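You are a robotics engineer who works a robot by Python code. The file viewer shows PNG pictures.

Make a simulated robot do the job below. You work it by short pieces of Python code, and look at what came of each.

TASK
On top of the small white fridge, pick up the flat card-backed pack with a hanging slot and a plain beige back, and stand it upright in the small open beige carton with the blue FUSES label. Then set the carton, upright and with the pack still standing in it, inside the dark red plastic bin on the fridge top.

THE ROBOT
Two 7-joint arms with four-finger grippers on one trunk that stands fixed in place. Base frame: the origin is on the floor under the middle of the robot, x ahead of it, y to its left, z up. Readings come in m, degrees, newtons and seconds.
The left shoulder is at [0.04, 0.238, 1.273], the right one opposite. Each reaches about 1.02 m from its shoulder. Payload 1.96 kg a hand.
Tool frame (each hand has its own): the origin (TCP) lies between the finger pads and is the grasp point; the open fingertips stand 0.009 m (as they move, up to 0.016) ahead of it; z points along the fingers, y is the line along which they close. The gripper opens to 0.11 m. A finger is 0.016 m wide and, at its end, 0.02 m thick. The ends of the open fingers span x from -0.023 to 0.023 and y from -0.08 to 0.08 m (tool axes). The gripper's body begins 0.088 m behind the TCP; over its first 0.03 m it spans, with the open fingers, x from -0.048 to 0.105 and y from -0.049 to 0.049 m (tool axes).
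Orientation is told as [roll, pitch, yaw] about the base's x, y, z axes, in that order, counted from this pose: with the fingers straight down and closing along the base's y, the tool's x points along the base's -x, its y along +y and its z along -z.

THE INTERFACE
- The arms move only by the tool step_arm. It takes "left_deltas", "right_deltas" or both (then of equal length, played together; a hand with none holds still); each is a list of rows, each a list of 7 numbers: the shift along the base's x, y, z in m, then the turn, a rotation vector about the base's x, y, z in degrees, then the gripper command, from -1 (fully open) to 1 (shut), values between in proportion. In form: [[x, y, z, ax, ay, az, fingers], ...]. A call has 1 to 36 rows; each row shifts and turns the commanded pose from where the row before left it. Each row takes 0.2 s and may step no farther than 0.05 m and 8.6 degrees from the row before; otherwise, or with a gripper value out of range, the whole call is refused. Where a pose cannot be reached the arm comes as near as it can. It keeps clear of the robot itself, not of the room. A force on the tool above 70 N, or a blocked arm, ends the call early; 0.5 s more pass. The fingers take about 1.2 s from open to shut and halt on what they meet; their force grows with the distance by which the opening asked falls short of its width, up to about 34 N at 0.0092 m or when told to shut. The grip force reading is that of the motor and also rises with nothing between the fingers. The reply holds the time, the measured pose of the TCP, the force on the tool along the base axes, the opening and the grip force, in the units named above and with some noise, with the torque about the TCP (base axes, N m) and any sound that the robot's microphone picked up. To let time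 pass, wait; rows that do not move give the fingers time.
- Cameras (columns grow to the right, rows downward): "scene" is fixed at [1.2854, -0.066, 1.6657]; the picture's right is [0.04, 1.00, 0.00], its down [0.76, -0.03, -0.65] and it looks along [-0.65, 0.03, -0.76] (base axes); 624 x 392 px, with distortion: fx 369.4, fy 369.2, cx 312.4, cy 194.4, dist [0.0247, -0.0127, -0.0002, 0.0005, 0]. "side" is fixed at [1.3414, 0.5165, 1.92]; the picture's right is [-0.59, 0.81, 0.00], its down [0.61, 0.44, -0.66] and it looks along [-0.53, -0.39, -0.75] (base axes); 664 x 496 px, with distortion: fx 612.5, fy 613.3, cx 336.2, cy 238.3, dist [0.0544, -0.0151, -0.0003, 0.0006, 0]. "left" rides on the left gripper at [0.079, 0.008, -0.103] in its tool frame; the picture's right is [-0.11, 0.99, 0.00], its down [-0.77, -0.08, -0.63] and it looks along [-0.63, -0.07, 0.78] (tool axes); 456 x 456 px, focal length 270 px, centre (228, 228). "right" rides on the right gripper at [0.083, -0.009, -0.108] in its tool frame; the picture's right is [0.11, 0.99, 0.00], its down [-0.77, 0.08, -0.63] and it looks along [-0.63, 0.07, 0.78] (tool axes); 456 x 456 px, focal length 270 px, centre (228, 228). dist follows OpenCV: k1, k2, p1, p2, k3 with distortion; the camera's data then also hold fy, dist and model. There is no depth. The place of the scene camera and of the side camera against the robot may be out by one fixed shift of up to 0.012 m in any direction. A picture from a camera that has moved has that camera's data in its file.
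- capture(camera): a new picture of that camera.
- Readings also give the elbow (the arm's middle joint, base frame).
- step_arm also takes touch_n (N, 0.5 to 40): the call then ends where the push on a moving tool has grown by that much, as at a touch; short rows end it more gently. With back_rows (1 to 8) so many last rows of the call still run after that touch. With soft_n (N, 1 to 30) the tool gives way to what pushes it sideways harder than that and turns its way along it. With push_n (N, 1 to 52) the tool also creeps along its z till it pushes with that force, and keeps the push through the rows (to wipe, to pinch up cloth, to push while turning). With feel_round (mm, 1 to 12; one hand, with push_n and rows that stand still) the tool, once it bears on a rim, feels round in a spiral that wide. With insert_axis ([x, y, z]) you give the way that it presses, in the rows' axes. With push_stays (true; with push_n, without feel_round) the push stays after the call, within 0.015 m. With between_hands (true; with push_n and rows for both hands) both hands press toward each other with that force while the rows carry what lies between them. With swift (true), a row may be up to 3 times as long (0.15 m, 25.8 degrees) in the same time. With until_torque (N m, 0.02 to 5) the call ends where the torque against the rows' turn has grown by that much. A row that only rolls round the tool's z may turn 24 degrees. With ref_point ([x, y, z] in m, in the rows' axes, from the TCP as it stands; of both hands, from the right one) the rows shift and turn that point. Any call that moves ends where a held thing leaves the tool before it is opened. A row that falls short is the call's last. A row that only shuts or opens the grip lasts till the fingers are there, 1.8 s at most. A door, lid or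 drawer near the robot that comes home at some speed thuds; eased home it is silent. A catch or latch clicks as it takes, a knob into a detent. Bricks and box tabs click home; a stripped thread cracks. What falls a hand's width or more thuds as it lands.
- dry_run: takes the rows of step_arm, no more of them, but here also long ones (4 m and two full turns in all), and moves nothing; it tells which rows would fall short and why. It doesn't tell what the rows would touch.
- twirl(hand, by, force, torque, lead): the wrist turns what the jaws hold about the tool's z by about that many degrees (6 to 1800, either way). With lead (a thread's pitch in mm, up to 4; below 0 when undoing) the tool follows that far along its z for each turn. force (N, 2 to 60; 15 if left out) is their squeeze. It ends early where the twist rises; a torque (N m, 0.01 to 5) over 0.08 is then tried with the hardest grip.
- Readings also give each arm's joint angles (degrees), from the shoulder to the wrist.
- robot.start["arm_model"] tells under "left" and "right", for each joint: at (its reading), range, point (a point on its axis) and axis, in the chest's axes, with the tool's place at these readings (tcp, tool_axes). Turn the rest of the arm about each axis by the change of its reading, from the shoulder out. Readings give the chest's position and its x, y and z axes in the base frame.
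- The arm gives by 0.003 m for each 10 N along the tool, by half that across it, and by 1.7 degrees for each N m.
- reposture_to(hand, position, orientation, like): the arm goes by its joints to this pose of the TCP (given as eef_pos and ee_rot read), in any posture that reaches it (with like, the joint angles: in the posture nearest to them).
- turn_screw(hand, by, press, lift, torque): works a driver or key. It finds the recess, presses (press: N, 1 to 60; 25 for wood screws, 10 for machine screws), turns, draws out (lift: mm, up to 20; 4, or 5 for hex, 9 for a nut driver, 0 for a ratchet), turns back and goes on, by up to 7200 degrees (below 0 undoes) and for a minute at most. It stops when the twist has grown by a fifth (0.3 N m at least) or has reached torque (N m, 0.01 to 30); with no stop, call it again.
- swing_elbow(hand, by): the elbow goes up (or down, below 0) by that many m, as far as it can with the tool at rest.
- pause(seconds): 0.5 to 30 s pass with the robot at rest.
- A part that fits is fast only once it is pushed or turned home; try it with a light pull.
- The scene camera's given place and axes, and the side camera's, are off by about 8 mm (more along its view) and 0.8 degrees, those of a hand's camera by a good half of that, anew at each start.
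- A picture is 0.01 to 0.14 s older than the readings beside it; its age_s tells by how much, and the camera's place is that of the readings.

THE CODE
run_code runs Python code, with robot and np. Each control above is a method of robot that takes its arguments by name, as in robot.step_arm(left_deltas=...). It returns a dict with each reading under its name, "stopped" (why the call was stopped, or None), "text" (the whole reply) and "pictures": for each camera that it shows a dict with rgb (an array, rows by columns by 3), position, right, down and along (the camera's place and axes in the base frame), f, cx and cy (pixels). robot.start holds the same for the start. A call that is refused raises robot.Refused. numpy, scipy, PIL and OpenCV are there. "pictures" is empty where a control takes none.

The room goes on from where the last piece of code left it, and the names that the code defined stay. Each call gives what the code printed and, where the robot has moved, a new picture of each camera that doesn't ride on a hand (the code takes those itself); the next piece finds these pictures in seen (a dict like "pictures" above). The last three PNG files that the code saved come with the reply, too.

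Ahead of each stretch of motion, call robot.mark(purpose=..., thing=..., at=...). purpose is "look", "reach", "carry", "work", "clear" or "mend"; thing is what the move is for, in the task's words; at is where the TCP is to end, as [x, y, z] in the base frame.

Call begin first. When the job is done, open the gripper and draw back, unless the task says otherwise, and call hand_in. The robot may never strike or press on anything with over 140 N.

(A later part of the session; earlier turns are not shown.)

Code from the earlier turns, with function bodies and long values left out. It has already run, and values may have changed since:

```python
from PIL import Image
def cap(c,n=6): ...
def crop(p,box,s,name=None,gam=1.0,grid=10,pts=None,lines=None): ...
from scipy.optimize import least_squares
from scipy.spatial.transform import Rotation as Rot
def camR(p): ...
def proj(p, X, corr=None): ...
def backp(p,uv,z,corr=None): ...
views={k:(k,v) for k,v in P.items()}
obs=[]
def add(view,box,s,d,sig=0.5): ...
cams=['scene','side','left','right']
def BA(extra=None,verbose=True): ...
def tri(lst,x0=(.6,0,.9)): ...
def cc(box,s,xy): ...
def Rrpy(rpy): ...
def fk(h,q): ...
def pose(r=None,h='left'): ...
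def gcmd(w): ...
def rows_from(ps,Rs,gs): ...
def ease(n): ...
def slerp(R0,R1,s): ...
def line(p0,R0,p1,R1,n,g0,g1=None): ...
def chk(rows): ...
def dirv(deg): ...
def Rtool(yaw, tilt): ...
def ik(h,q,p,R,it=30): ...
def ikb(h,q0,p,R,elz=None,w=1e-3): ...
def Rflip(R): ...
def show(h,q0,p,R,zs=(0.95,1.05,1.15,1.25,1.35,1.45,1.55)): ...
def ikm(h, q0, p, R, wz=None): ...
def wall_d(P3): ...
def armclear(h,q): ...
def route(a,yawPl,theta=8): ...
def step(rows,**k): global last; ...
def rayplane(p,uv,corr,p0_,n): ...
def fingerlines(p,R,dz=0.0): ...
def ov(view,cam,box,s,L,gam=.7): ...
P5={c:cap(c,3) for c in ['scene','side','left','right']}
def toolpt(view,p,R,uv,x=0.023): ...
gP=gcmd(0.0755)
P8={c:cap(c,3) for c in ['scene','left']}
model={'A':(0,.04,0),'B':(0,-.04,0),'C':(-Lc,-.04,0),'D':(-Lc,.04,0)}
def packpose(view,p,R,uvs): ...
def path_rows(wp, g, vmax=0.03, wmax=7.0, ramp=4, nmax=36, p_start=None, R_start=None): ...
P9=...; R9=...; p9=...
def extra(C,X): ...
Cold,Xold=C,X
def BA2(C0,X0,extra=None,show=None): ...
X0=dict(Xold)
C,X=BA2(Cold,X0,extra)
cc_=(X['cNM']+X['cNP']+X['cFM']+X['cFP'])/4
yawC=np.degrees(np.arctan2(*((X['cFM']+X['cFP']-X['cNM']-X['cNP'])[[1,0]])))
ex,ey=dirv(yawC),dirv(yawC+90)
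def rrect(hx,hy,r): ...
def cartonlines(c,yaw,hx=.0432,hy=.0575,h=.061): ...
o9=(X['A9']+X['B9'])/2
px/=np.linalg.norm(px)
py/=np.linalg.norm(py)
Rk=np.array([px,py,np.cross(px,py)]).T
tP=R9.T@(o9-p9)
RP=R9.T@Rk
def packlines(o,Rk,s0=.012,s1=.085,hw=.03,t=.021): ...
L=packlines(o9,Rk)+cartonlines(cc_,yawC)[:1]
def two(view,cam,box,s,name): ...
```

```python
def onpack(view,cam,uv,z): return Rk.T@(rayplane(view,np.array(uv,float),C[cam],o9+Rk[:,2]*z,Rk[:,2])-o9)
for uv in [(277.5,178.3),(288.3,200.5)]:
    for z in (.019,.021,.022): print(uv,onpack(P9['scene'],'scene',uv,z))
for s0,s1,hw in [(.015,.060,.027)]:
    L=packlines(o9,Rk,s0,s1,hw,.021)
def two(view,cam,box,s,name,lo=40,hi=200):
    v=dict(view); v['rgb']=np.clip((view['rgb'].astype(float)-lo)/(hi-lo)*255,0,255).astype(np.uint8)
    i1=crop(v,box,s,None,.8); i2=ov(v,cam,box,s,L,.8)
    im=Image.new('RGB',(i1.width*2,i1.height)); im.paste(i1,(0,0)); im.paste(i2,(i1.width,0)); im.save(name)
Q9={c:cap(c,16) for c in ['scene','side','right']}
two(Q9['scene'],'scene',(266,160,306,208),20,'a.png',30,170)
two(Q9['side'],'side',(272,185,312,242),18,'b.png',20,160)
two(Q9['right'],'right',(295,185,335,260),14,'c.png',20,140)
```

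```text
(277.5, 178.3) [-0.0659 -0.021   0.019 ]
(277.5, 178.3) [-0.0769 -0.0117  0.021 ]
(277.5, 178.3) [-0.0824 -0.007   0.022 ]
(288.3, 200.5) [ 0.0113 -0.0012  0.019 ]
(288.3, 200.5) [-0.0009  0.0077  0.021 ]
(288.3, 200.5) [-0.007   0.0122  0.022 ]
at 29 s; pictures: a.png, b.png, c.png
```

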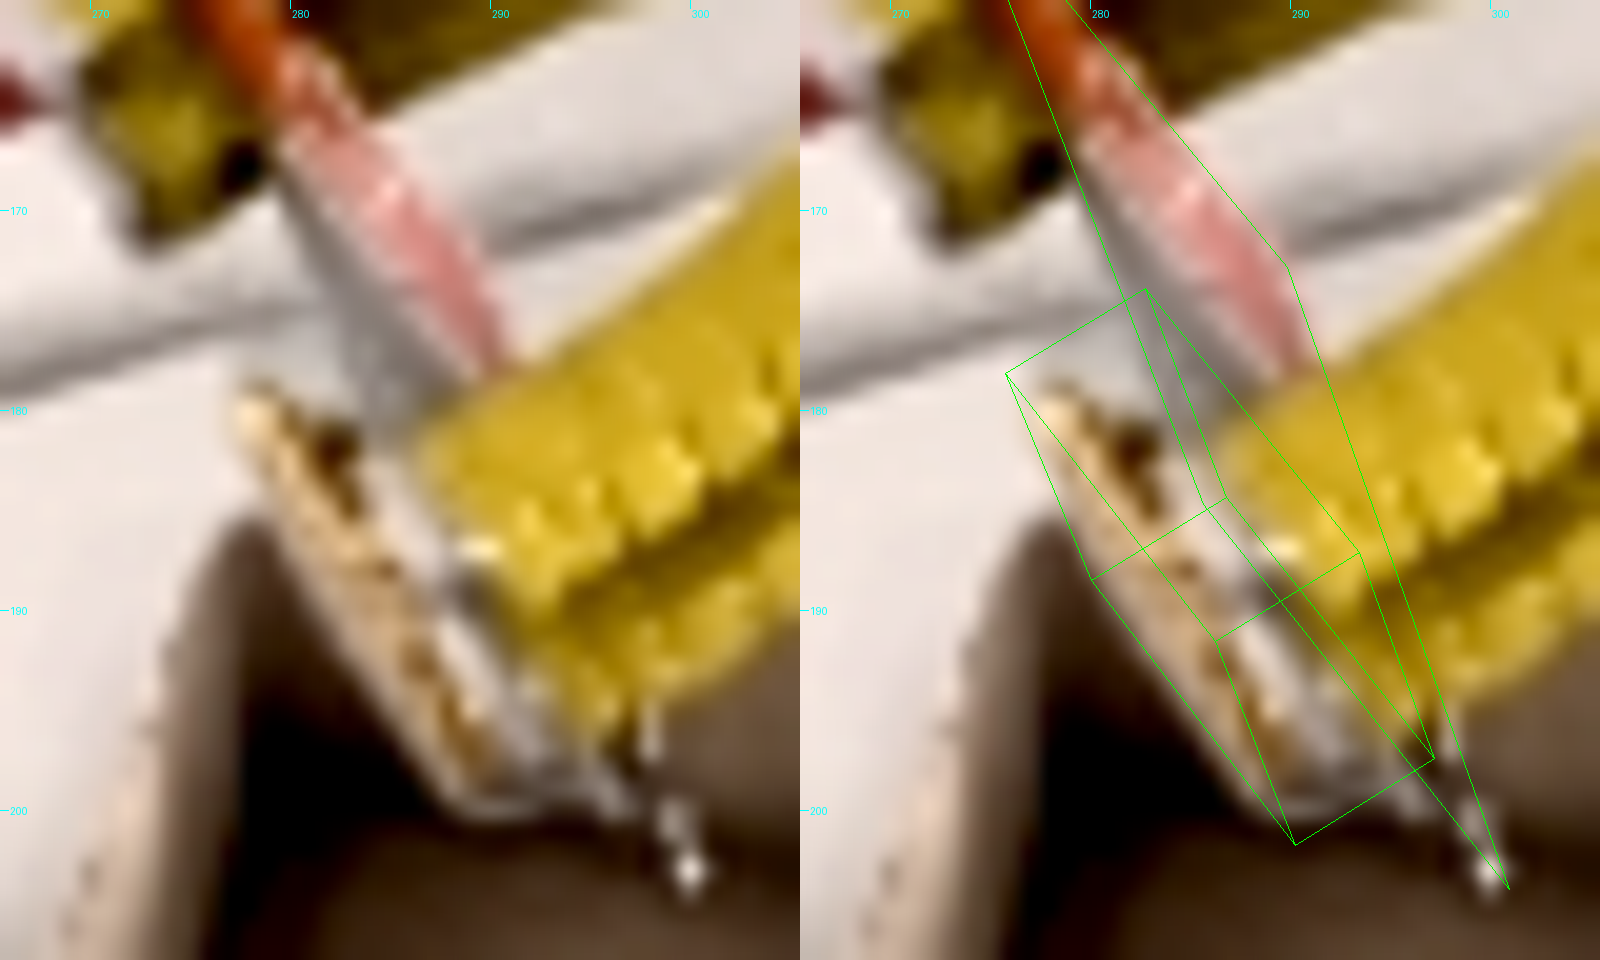

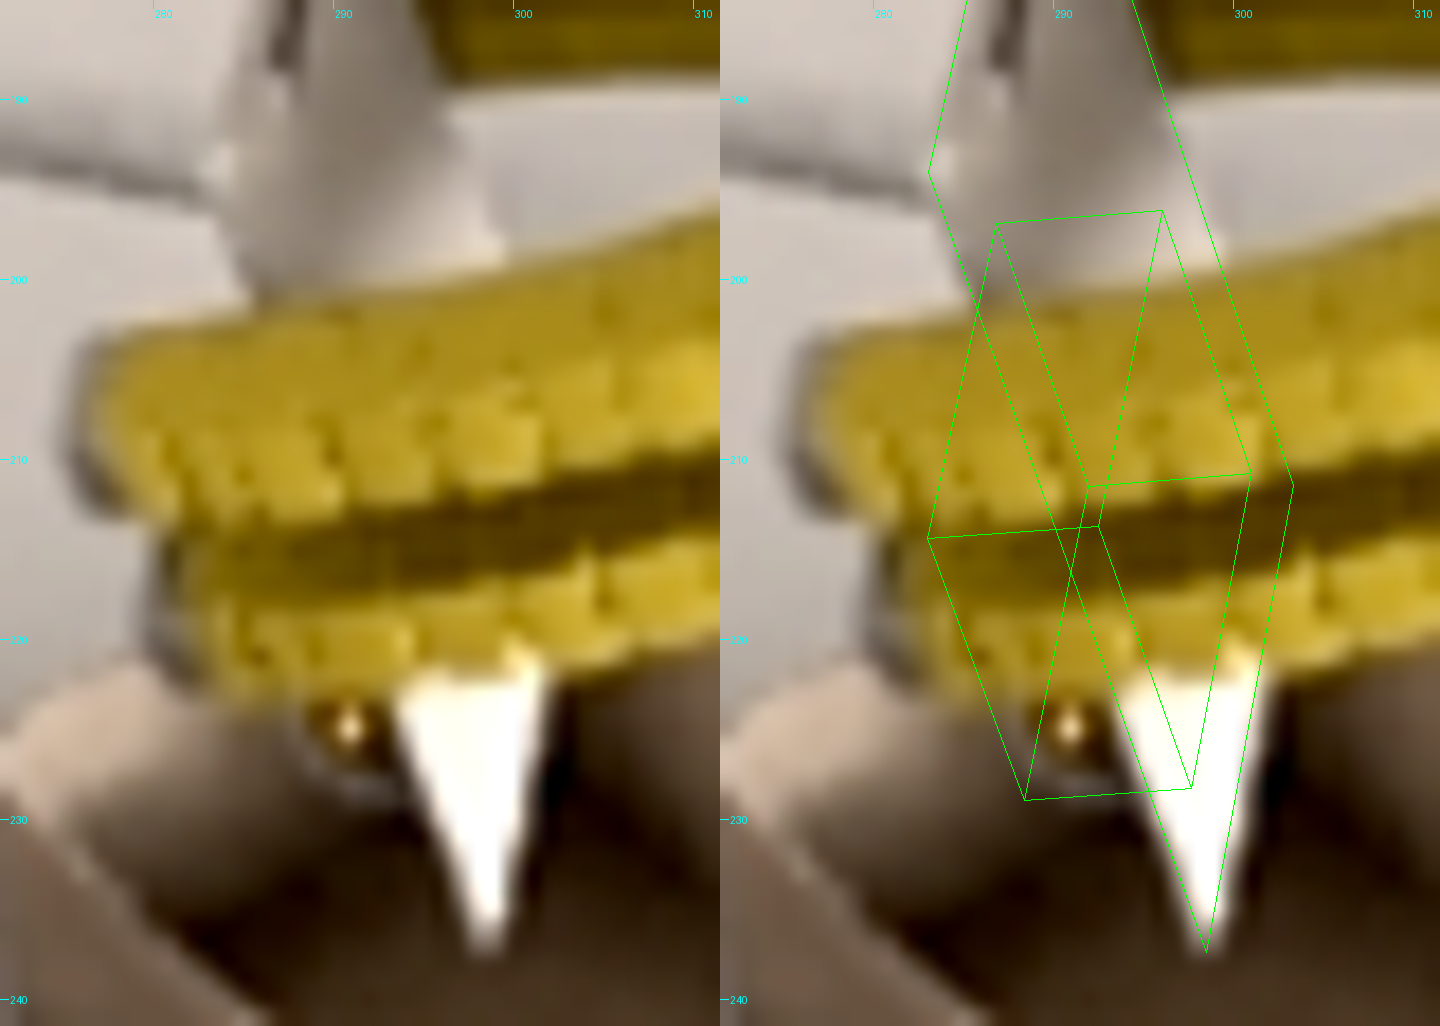

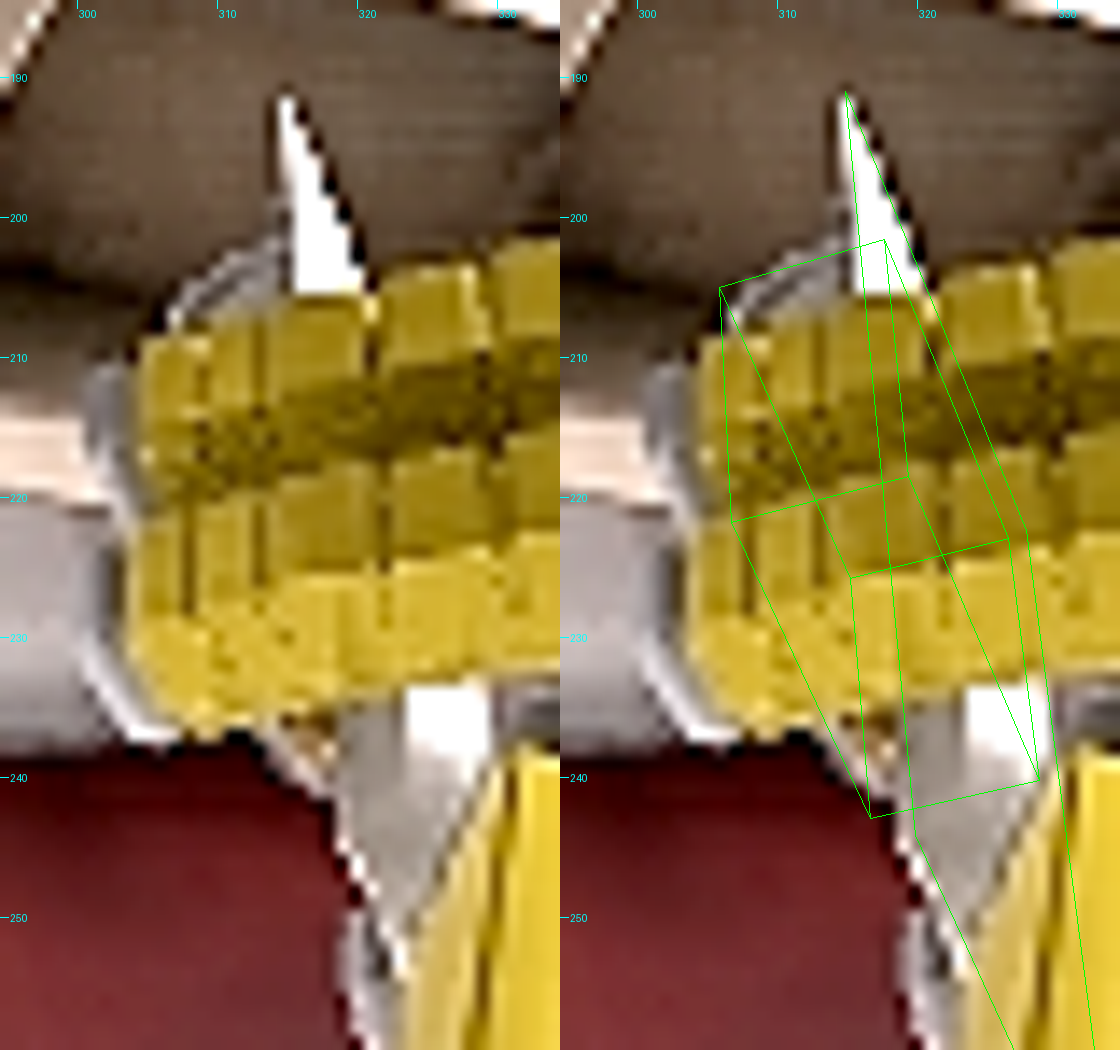

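```python
for uv in [(354.7,230.5),(346,225.8),(359.8,220.8)]:
    for y in (0.014,0.020,0.024):
        q=R9.T@(rayplane(P9['side'],np.array(uv),C['side'],p9+R9[:,1]*y,R9[:,1])-p9); print(uv,q)
for uv in [(336,177.3),(330,177.3),(338.5,170)]:
    print('scene',uv,R9.T@(rayplane(P9['scene'],np.array(uv),C['scene'],p9+R9[:,1]*.02,R9[:,1])-p9))
print('corner',[R9.T@(tri([('scene9',a_),('side9',b)])[0]-p9) for a_,b in [((336,177.3),(354.7,230.5)),((330,177.3),(346,225.8))]])
print('cam',R9.T@(P9['left']['position']-p9), R9.T@(P9['left']['position']+camR(P9['left'])@C['left'][:3]-p9))
def plan_place(yawPl,tl,gap=0.0005,zf=0.8535):
    Rp=Rtool(yawPl,tl); Rk_=Rp@RP
    pts=np.array([[-.058,.025,.021],[-.058,-.025,.021],[-.06,.04,0],[-.06,-.04,0]])@Rk_.T
    bx=.0422-gap-(pts@ex).max(); by=-.0565+gap-(pts@ey).min()
    bot=cc_+bx*ex+by*ey; bot[2]=zf
    return bot-Rp@tP,Rp,(bx,by),np.degrees(np.arccos(-Rk_[2,0]))
for tl in (76,78):
    ppl,Rp,b,th=plan_place(-59,tl); print(tl,ppl,b,th,'cam',ppl+Rp@[.105,0,-.115],'finger',ppl+Rp@[.023,0,.014])
    print(robot.dry_run(left_deltas=rows_from([p9,ppl+[0,0,.03],ppl-[0,0,.006]],[R9,Rp,Rp],[gP]*3))['text'])
```

```text
(354.7, 230.5) [ 0.1079  0.014  -0.122 ]
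(354.7, 230.5) [ 0.1016  0.02   -0.1239]
(354.7, 230.5) [ 0.0974  0.024  -0.1251]
(346, 225.8) [ 0.0903  0.014  -0.1067]
(346, 225.8) [ 0.0842  0.02   -0.1087]
(346, 225.8) [ 0.0801  0.024  -0.11  ]
(359.8, 220.8) [ 0.0797  0.014  -0.1398]
(359.8, 220.8) [ 0.0736  0.02   -0.1416]
(359.8, 220.8) [ 0.0695  0.024  -0.1427]
scene (336, 177.3) [ 0.1     0.02   -0.1254]
scene (330, 177.3) [ 0.0841  0.02   -0.1088]
scene (338.5, 170) [ 0.078   0.02   -0.1377]
corner [array([ 0.0992,  0.0215, -0.1247]), array([ 0.084 ,  0.0202, -0.1087])]
cam [ 0.0795  0.0072 -0.1026] [ 0.0895  0.0094 -0.1166]
76 [ 0.6587 -0.1299  0.9359] (np.float64(0.002228629233602626), np.float64(-0.015137819717574198)) 11.228583289774821 cam [ 0.5882 -0.0125  0.8618] finger [ 0.6629 -0.1368  0.9102]
every row is in reach
78 [ 0.6582 -0.1291  0.9367] (np.float64(0.0035190503324663072), np.float64(-0.016479991248765737)) 9.236197012757989 cam [ 0.589  -0.0139  0.8579] finger [ 0.6628 -0.1367  0.9113]
every row is in reach
at 29 s; pictures: scene, side
```

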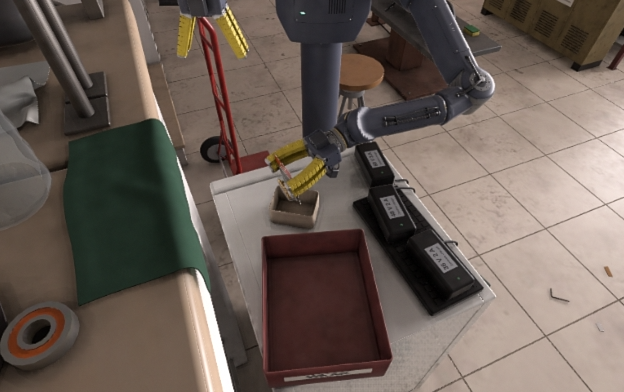

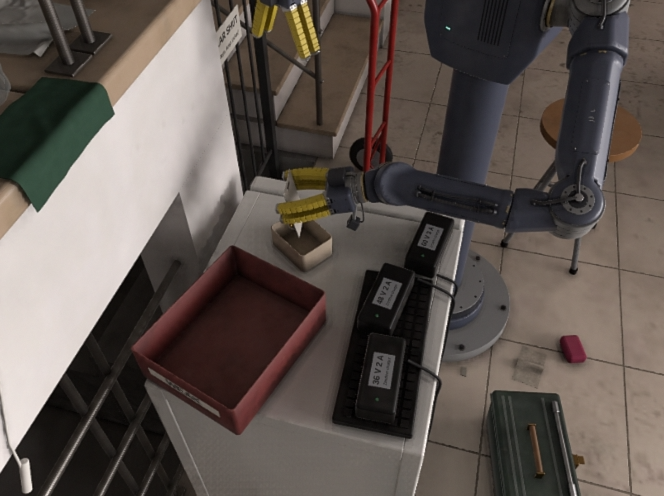

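```python
yawPl,tl=-59,79
ppl,Rp,b,th=plan_place(yawPl,tl,gap=0.001); print(ppl,b,th)
p,R=pose(); tgt=ppl+[0,0,.009]
s1=ease(9)
ps=[p+np.r_[(tgt-p)[:2]*min(1,k/0.8),(tgt-p)[2]*k] for k in s1]; Rs=[slerp(R,Rp,min(1,k/0.8)) for k in s1]
rows=rows_from(ps,Rs,[gP]*len(ps))
t=robot.dry_run(left_deltas=rows+[[0,0,-.012,0,0,0,gP]])['text']; print(t,chk(rows))
def look(tag='',extraL=None,pack=True):
    global L
    V={c:cap(c) for c in cams}; p,R=pose()
    L=(packlines(p+R@tP,R@RP,.015,.06,.025) if pack else [])+cartonlines(cc_,yawC)[:1]+(extraL or [])
    two(V['scene'],'scene',(255,160,340,235),10,'a.png',10,220)
    two(V['side'],'side',(258,180,368,280),8,'b.png',10,220)
    i1=crop(V['left'],(0,0,456,456),2,None,.9,grid=20,lines=[proj(V['left'],l,C['left'])-.5 for l in L[:1]]); i2=ov(V['right'],'right',(265,145,379,259),8,L)
    im=Image.new('RGB',(1824,912)); im.paste(i1,(0,0)); im.paste(i2,(912,0)); im.save('c.png')
    return V
if 'every row' in t:
    robot.mark(purpose='carry',thing='flat card-backed pack',at=[float(v) for v in ppl])
    r=step(rows); P10=look()
```

```text
[ 0.6576 -0.128   0.9371] (np.float64(0.003673847314380037), np.float64(-0.016661064996617438)) 8.241372538788243
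every row is in reach (9, np.float64(0.0116), np.float64(0.67))
stopped None t 31.4 pos [0.6563, -0.1271, 0.9467] rot [-0.1, -78.9, -59.0] F [-1.3, 0.0, -1.4] T [0.01, 0.0, 0.0] w 0.0809 grip 14.3 q [51.2, 20.8, -75.6, 91.1, -161.5, 14.3, -150.9] elb [0.3768, 0.3653, 1.0121]
at 31 s; pictures: scene, side, a.png, b.png, c.png
```

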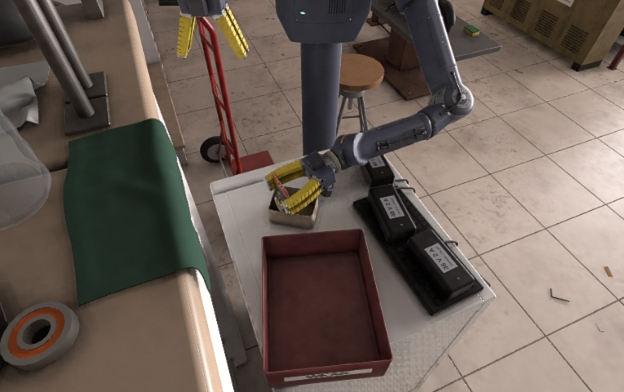

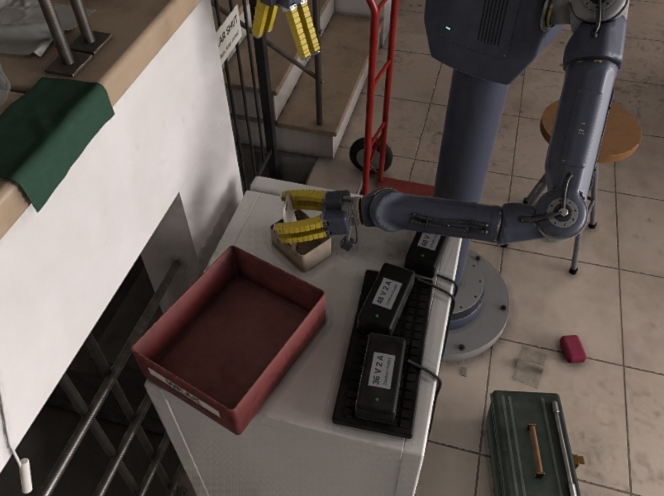

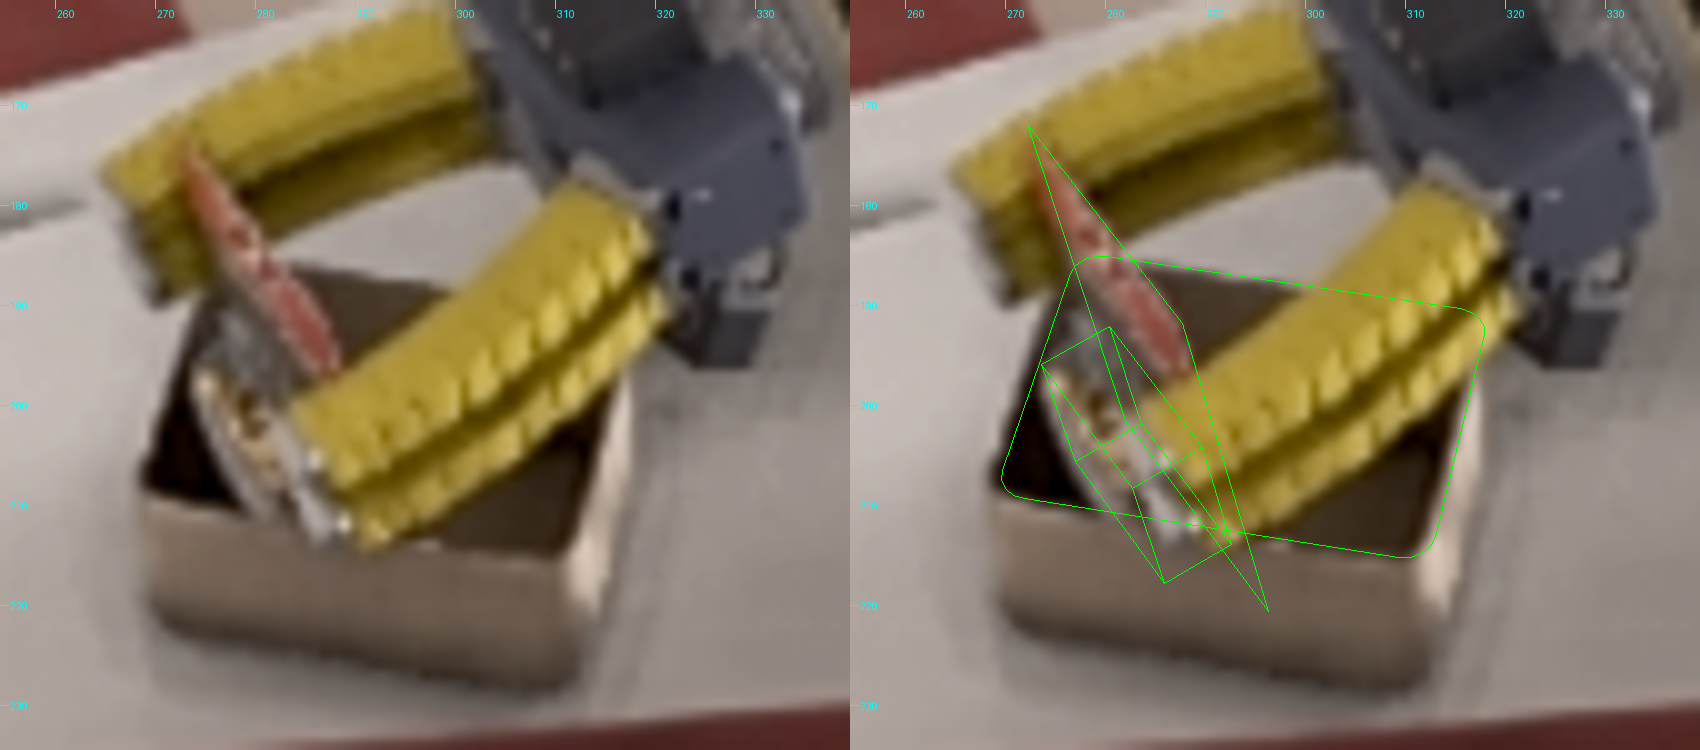

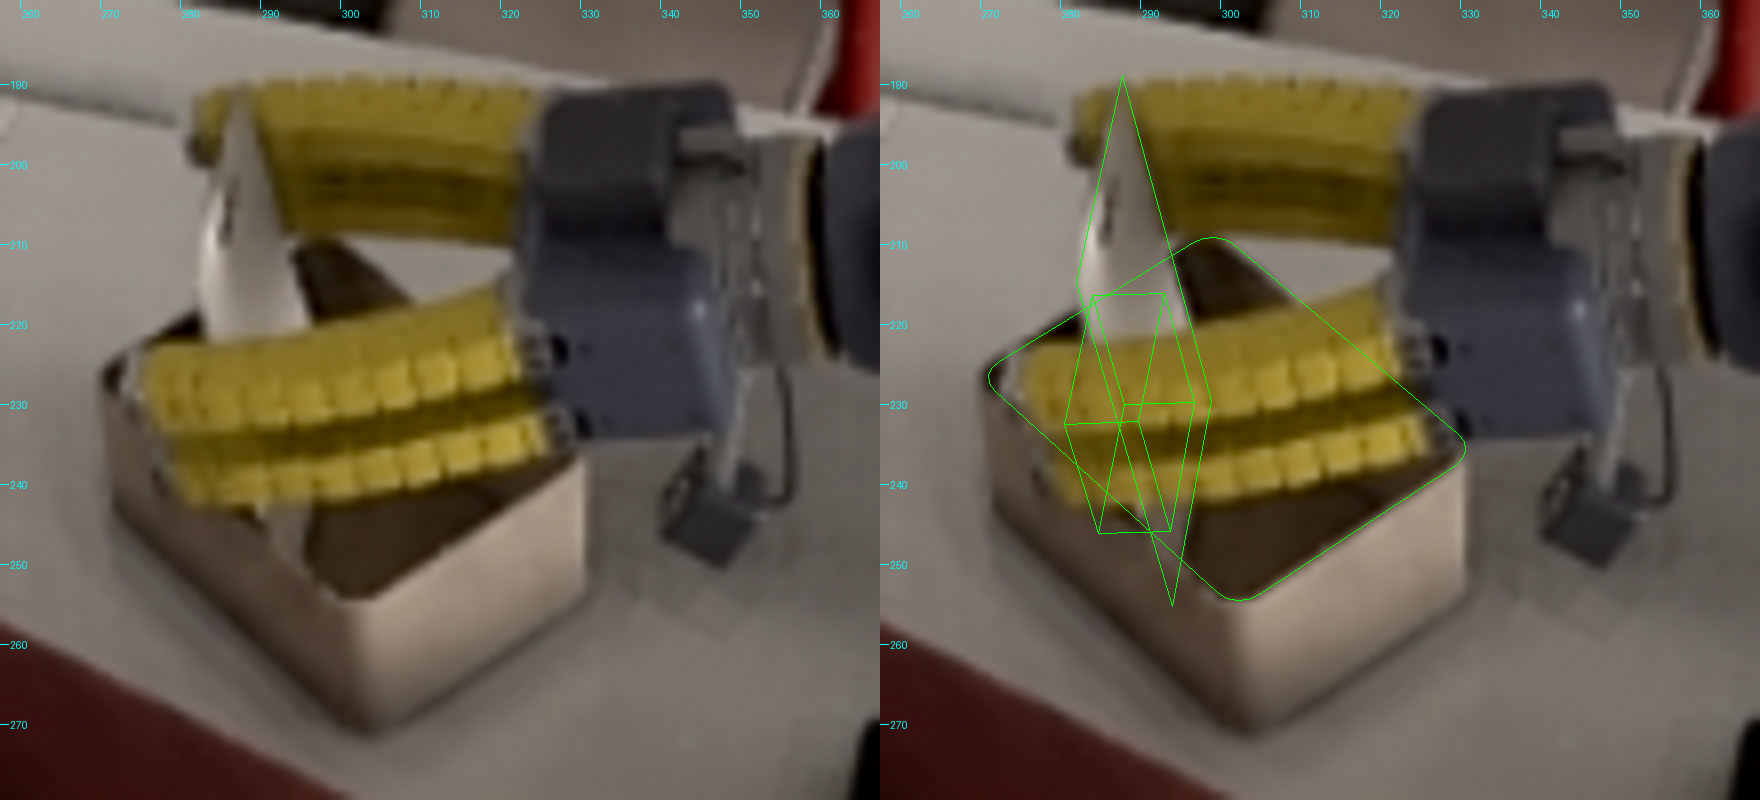

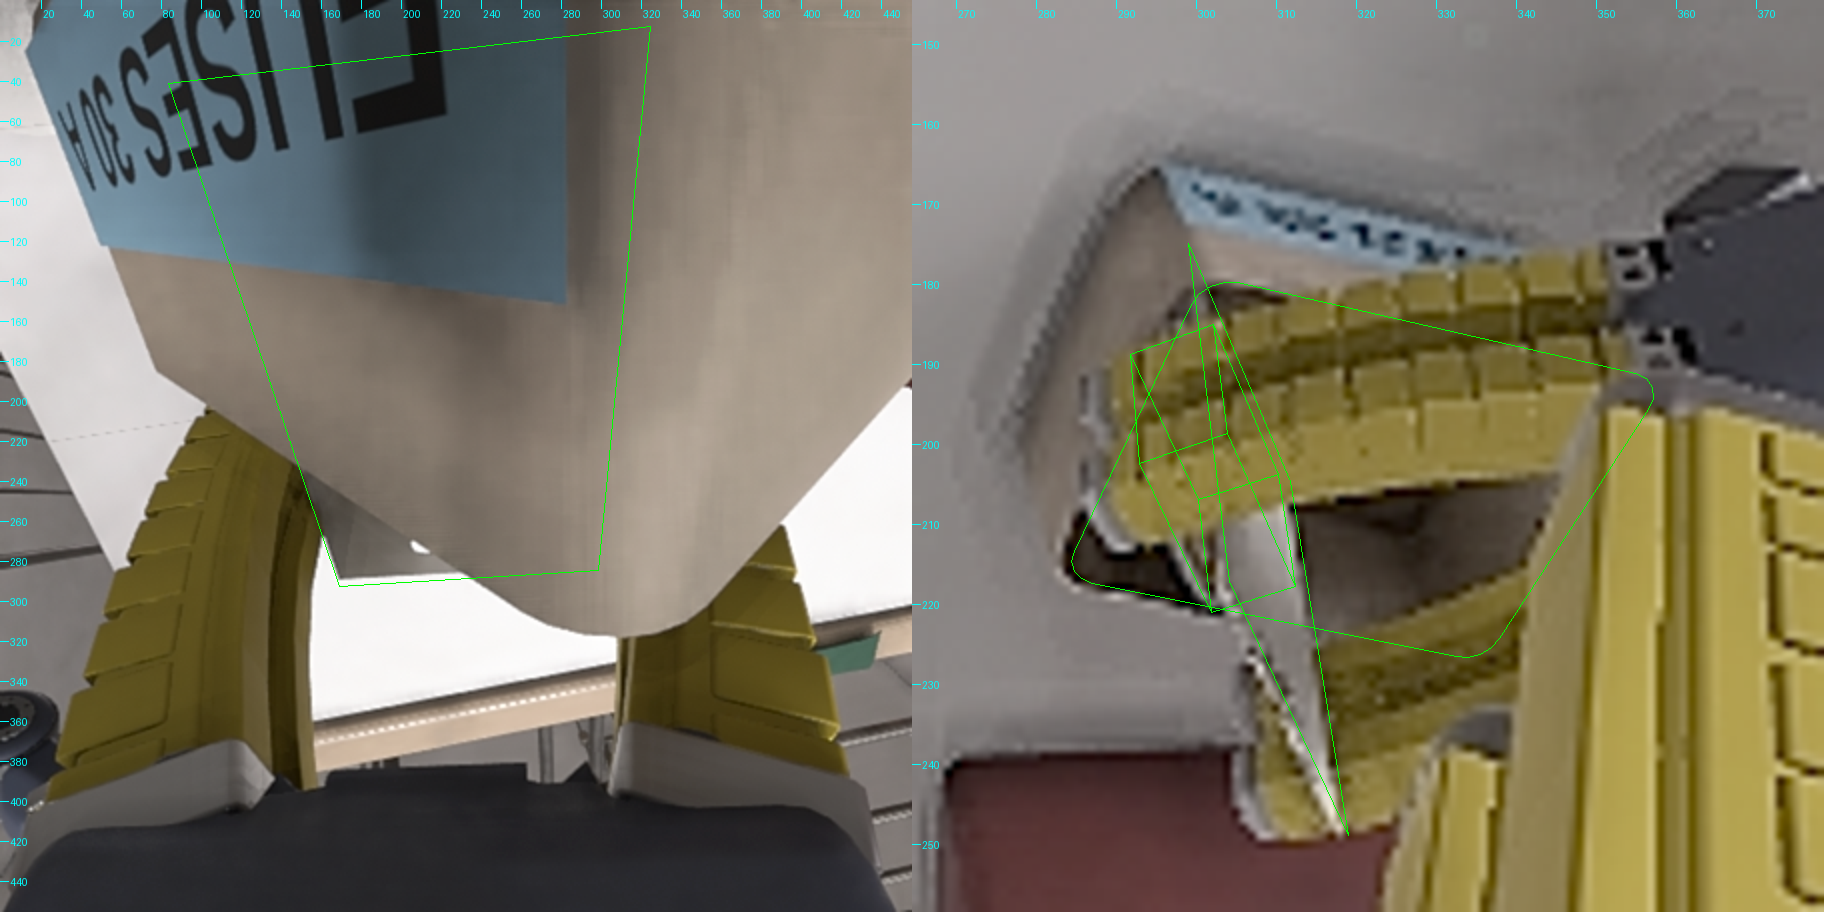

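```python
rows=[[0,0,-0.0015,0,0,0,gP] for i in range(9)]
r=step(rows,touch_n=2.0)
P11=look()
```

```text
stopped stopped in row 4 (left hand): the force on the tool changed by as much as was asked; the commanded pose now lies on the row's line, as far along as the tool got t 32.7 pos [0.6566, -0.1289, 0.9434] rot [-0.5, -78.8, -58.7] F [1.2, -0.3, 1.2] T [-0.01, 0.01, 0.02] w 0.0809 grip 13.8 q [51.0, 20.7, -75.7, 90.7, -161.5, 13.9, -150.8] elb [0.3732, 0.3639, 1.0135]
time_s: 32.7
left_eef_pos: [0.6566, -0.1289, 0.9434]
left_ee_rot: [-0.5, -78.8, -58.7]
left_force: [1.2, -0.3, 1.2]
left_torque: [-0.01, 0.01, 0.02]
left_width: 0.0809
left_finger_force: 13.8
left_joint angles: [51.0, 20.7, -75.7, 90.7, -161.5, 13.9, -150.8]
left_elbow: [0.3732, 0.3639, 1.0135]
right_eef_pos: [0.4504, -0.2754, 1.223]
right_ee_rot: [-0.1, 0.0, -4.4]
right_force: [-0.6, -0.5, -0.9]
right_torque: [-0.04, 0.0, 0.0]
right_width: 0.1101
right_finger_force: 0.1
right_joint angles: [110.1, 54.5, -85.6, 121.8, -113.4, 126.3, -150.6]
right_elbow: [0.3045, -0.5768, 1.3715]
left joints al
at 33 s; pictures: scene, side, a.png, b.png, c.png
```

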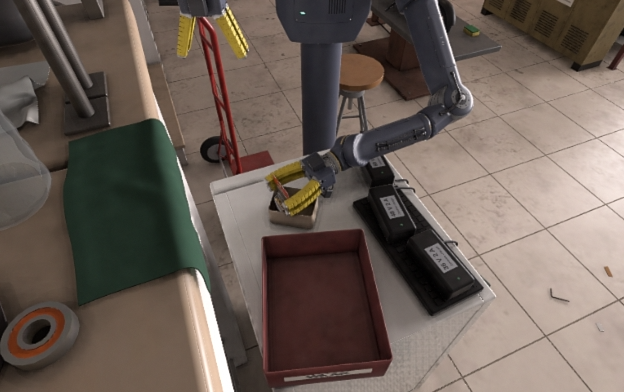

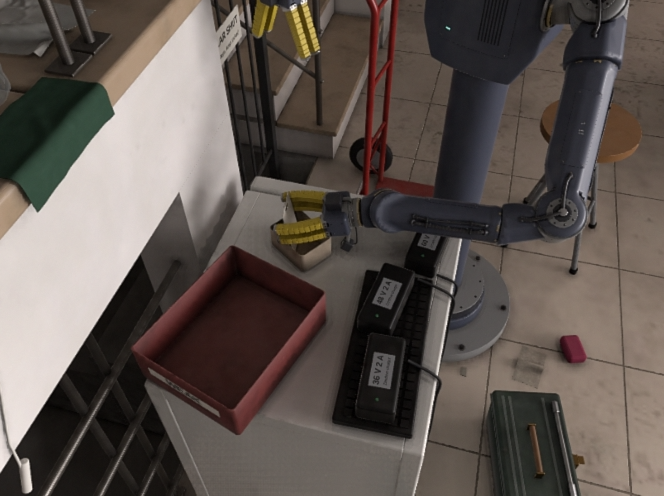

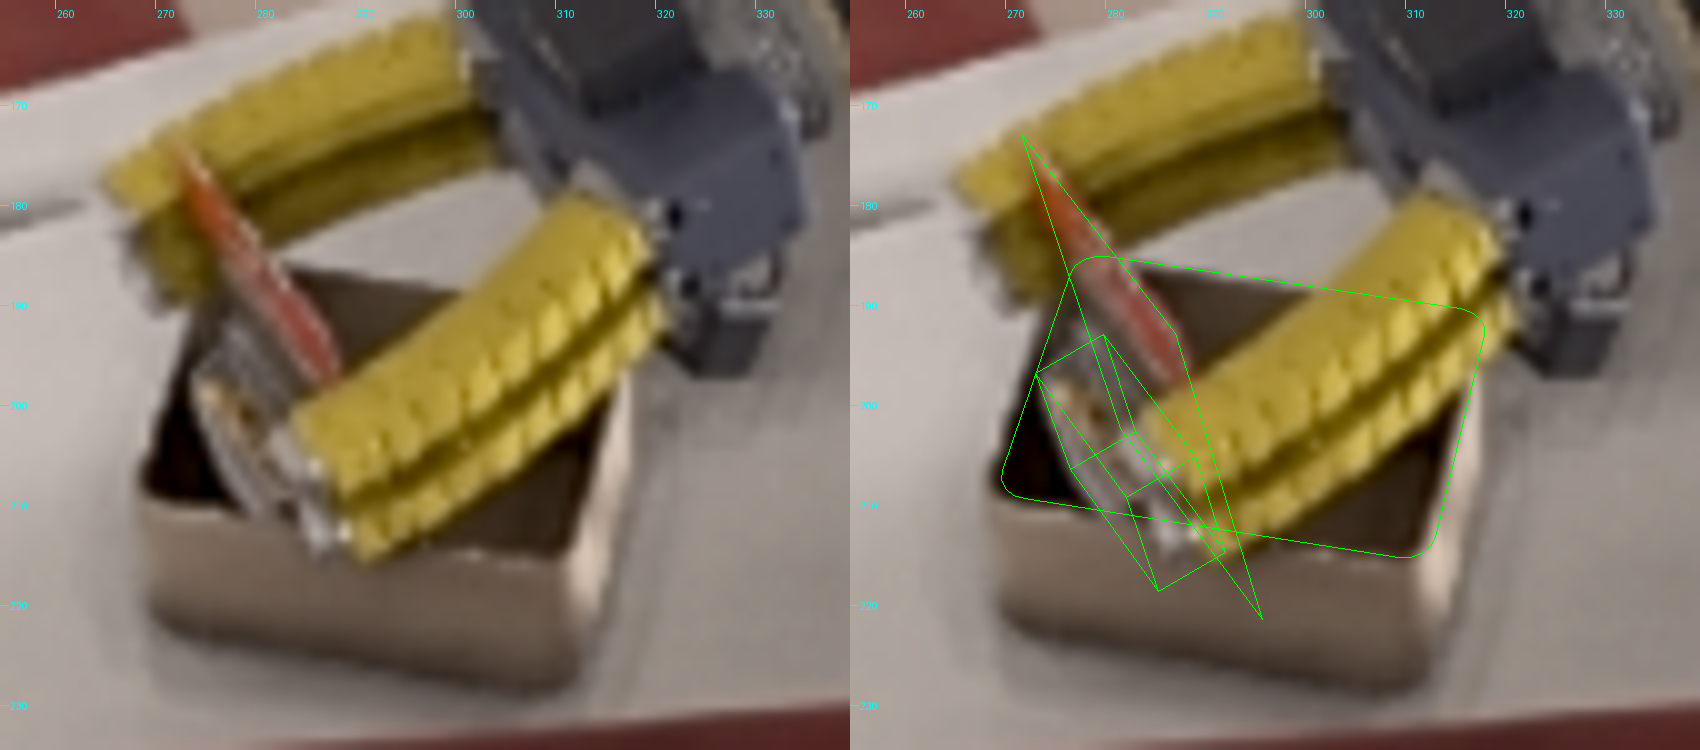

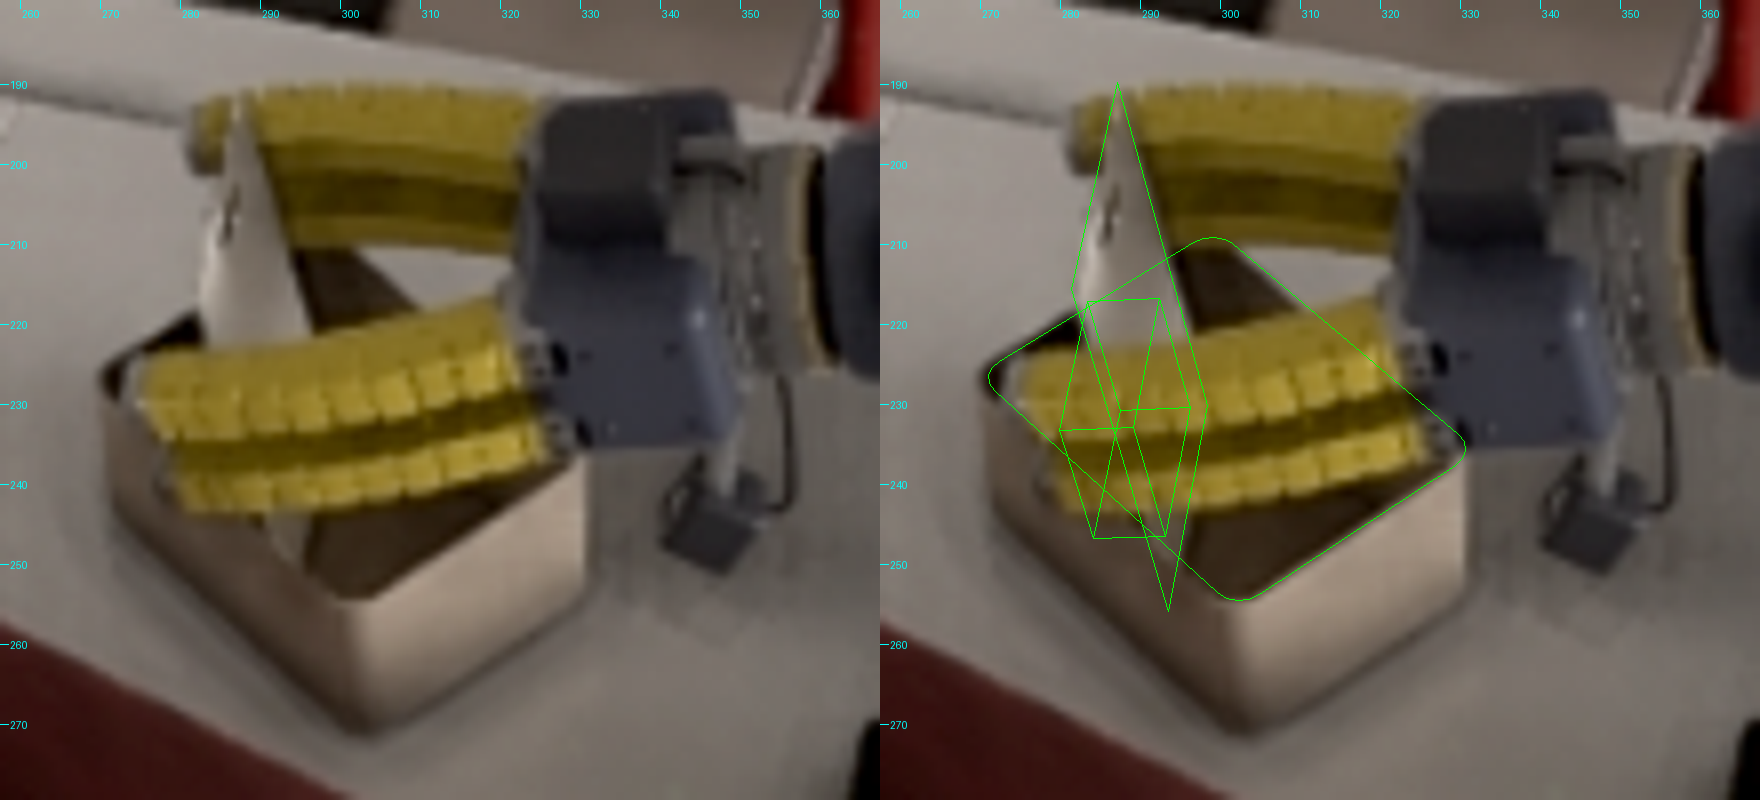

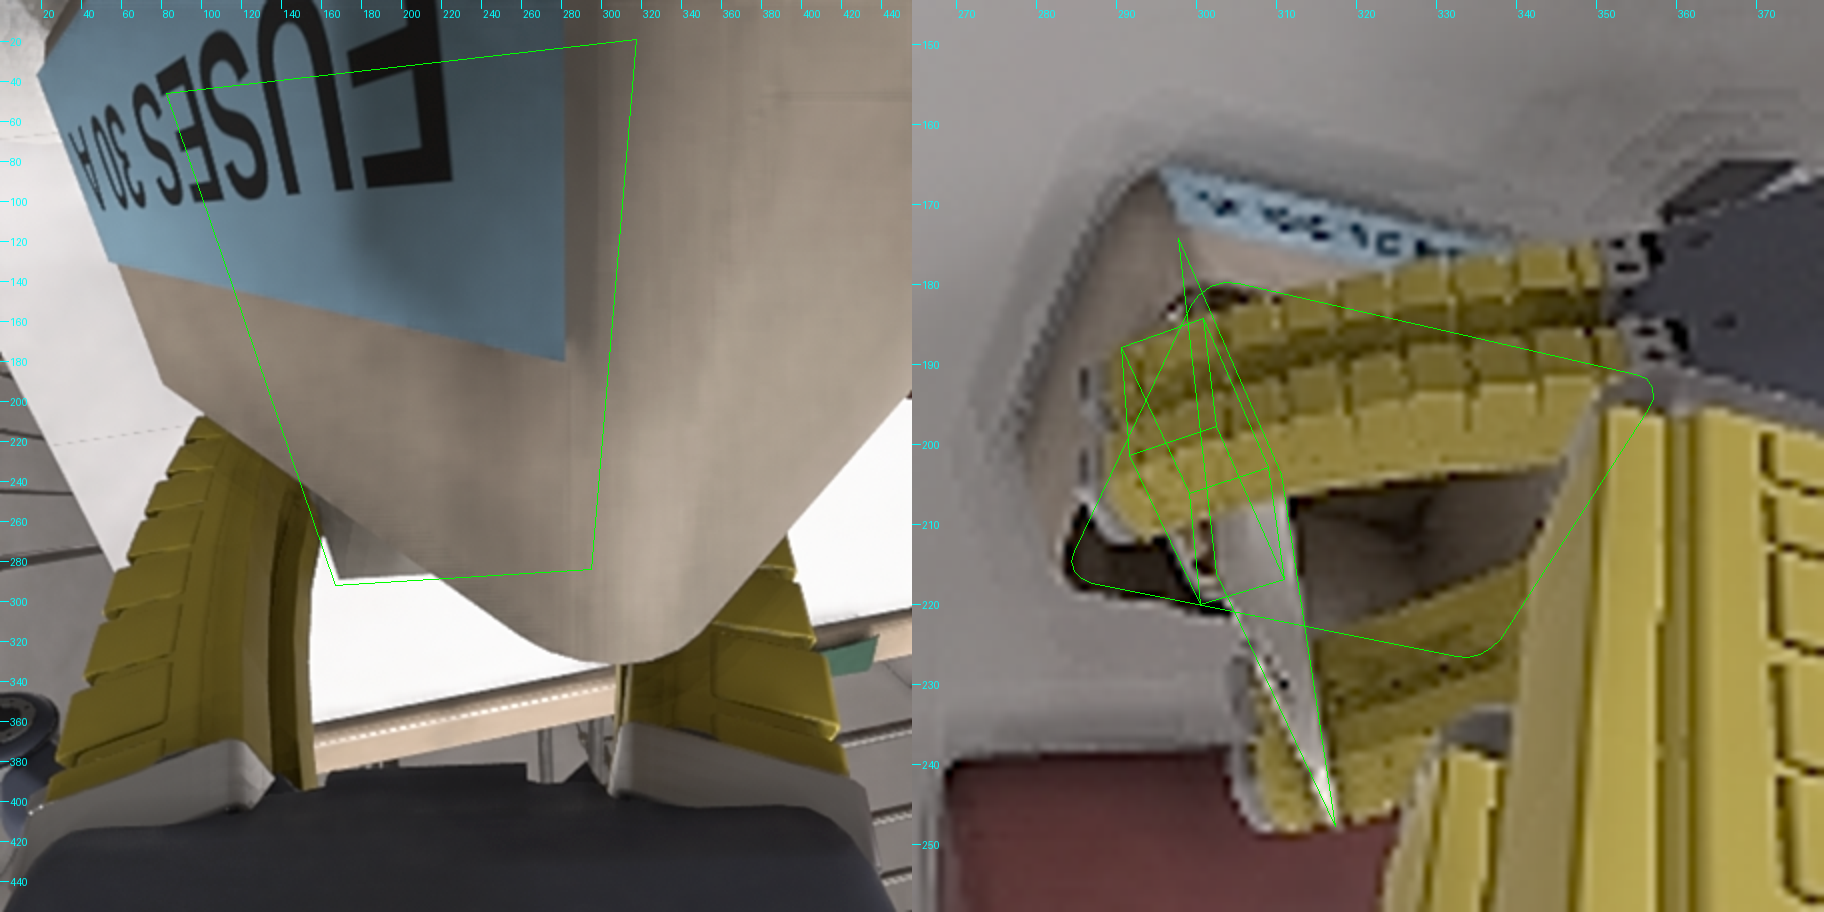

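```python
r=robot.pause(seconds=1.0); last=r
print(r['left_force'],r['left_torque'],r['left_eef_pos'],r['left_ee_rot'],r['right_force'],r['right_torque'])
p11,R11=pose()
print('foot',[p11+R11@(tP+RP@model[k]) for k in 'AB'])
# rim height from the hand camera: near wall plane
for V in (P11,):
    v=V['left']
    cN=cc_-0.002*ey
    for uv in [(163,384),(250,448),(400,560),(500,628)]:
        print('near rim',rayplane(v,np.array(uv)/2,C['left'],cN-ex*.044,ex))
    for uv in [(905,400),(800,520),(720,610)]:
        print('end rim',rayplane(v,np.array(uv)/2,C['left'],cN+ey*.058,ey))
    for uv in [(108,260),(565,362),(37,75)]:
        print('label',rayplane(v,np.array(uv)/2,C['left'],cN-ex*.044,ex))
print('finger low',[p11+R11@[.023,y,z] for y in (-.05,.05) for z in (0,.012)])
```

```text
[0.1, 0.2, 0.6] [-0.01, -0.02, 0.0] [0.6566, -0.1289, 0.9434] [-0.5, -78.9, -58.6] [0.3, -0.3, -0.1] [0.01, 0.05, 0.02]
foot [array([ 0.6799, -0.0907,  0.8603]), array([ 0.611 , -0.1313,  0.8593])]
near rim [ 0.5942 -0.1263  0.9067]
near rim [ 0.603  -0.0865  0.908 ]
near rim [ 0.6108 -0.0515  0.9094]
near rim [ 0.6138 -0.0381  0.9091]
end rim [ 0.7017 -0.048   0.918 ]
end rim [ 0.6559 -0.0378  0.9168]
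end rim [ 0.6357 -0.0334  0.916 ]
label [ 0.5929 -0.1323  0.8839]
label [ 0.6153 -0.0313  0.8852]
label [ 0.5931 -0.1314  0.8561]
finger low [array([ 0.6114, -0.1508,  0.9209]), array([ 0.6174, -0.1609,  0.9186]), array([ 0.6972, -0.0994,  0.9207]), array([ 0.7032, -0.1095,  0.9184])]
at 34 s; pictures: scene, side
```

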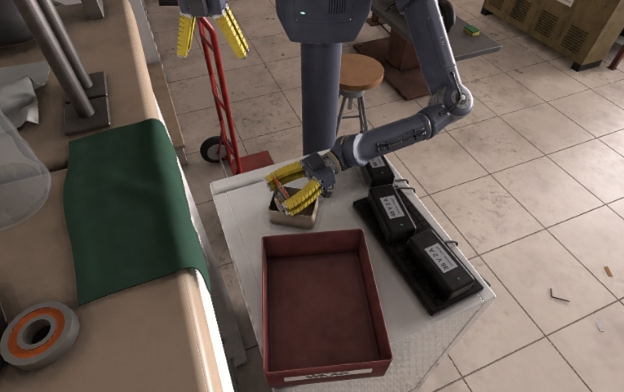

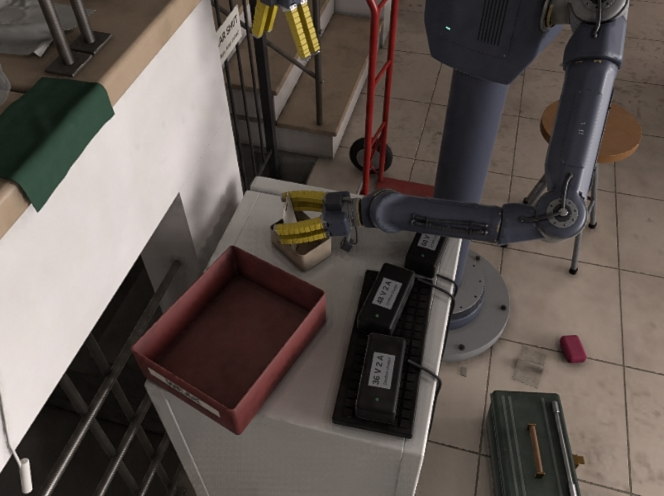

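```python
robot.mark(purpose='clear',thing='flat card-backed pack',at=[float(v) for v in p11])
rows=[[0,0,0,0,0,0,gcmd(w)] for w in (0.080,0.085,0.094,0.11,0.11)]
r=step(rows)
P12=look()
```

```text
stopped None t 35.9 pos [0.6566, -0.1289, 0.9434] rot [-0.5, -78.9, -58.6] F [-0.2, -0.6, 0.0] T [0.01, 0.0, -0.02] w 0.1102 grip 0.0 q [51.0, 20.7, -75.7, 90.7, -161.5, 13.9, -150.8] elb [0.3732, 0.3639, 1.0135]
at 36 s; pictures: scene, side, a.png, b.png, c.png
```

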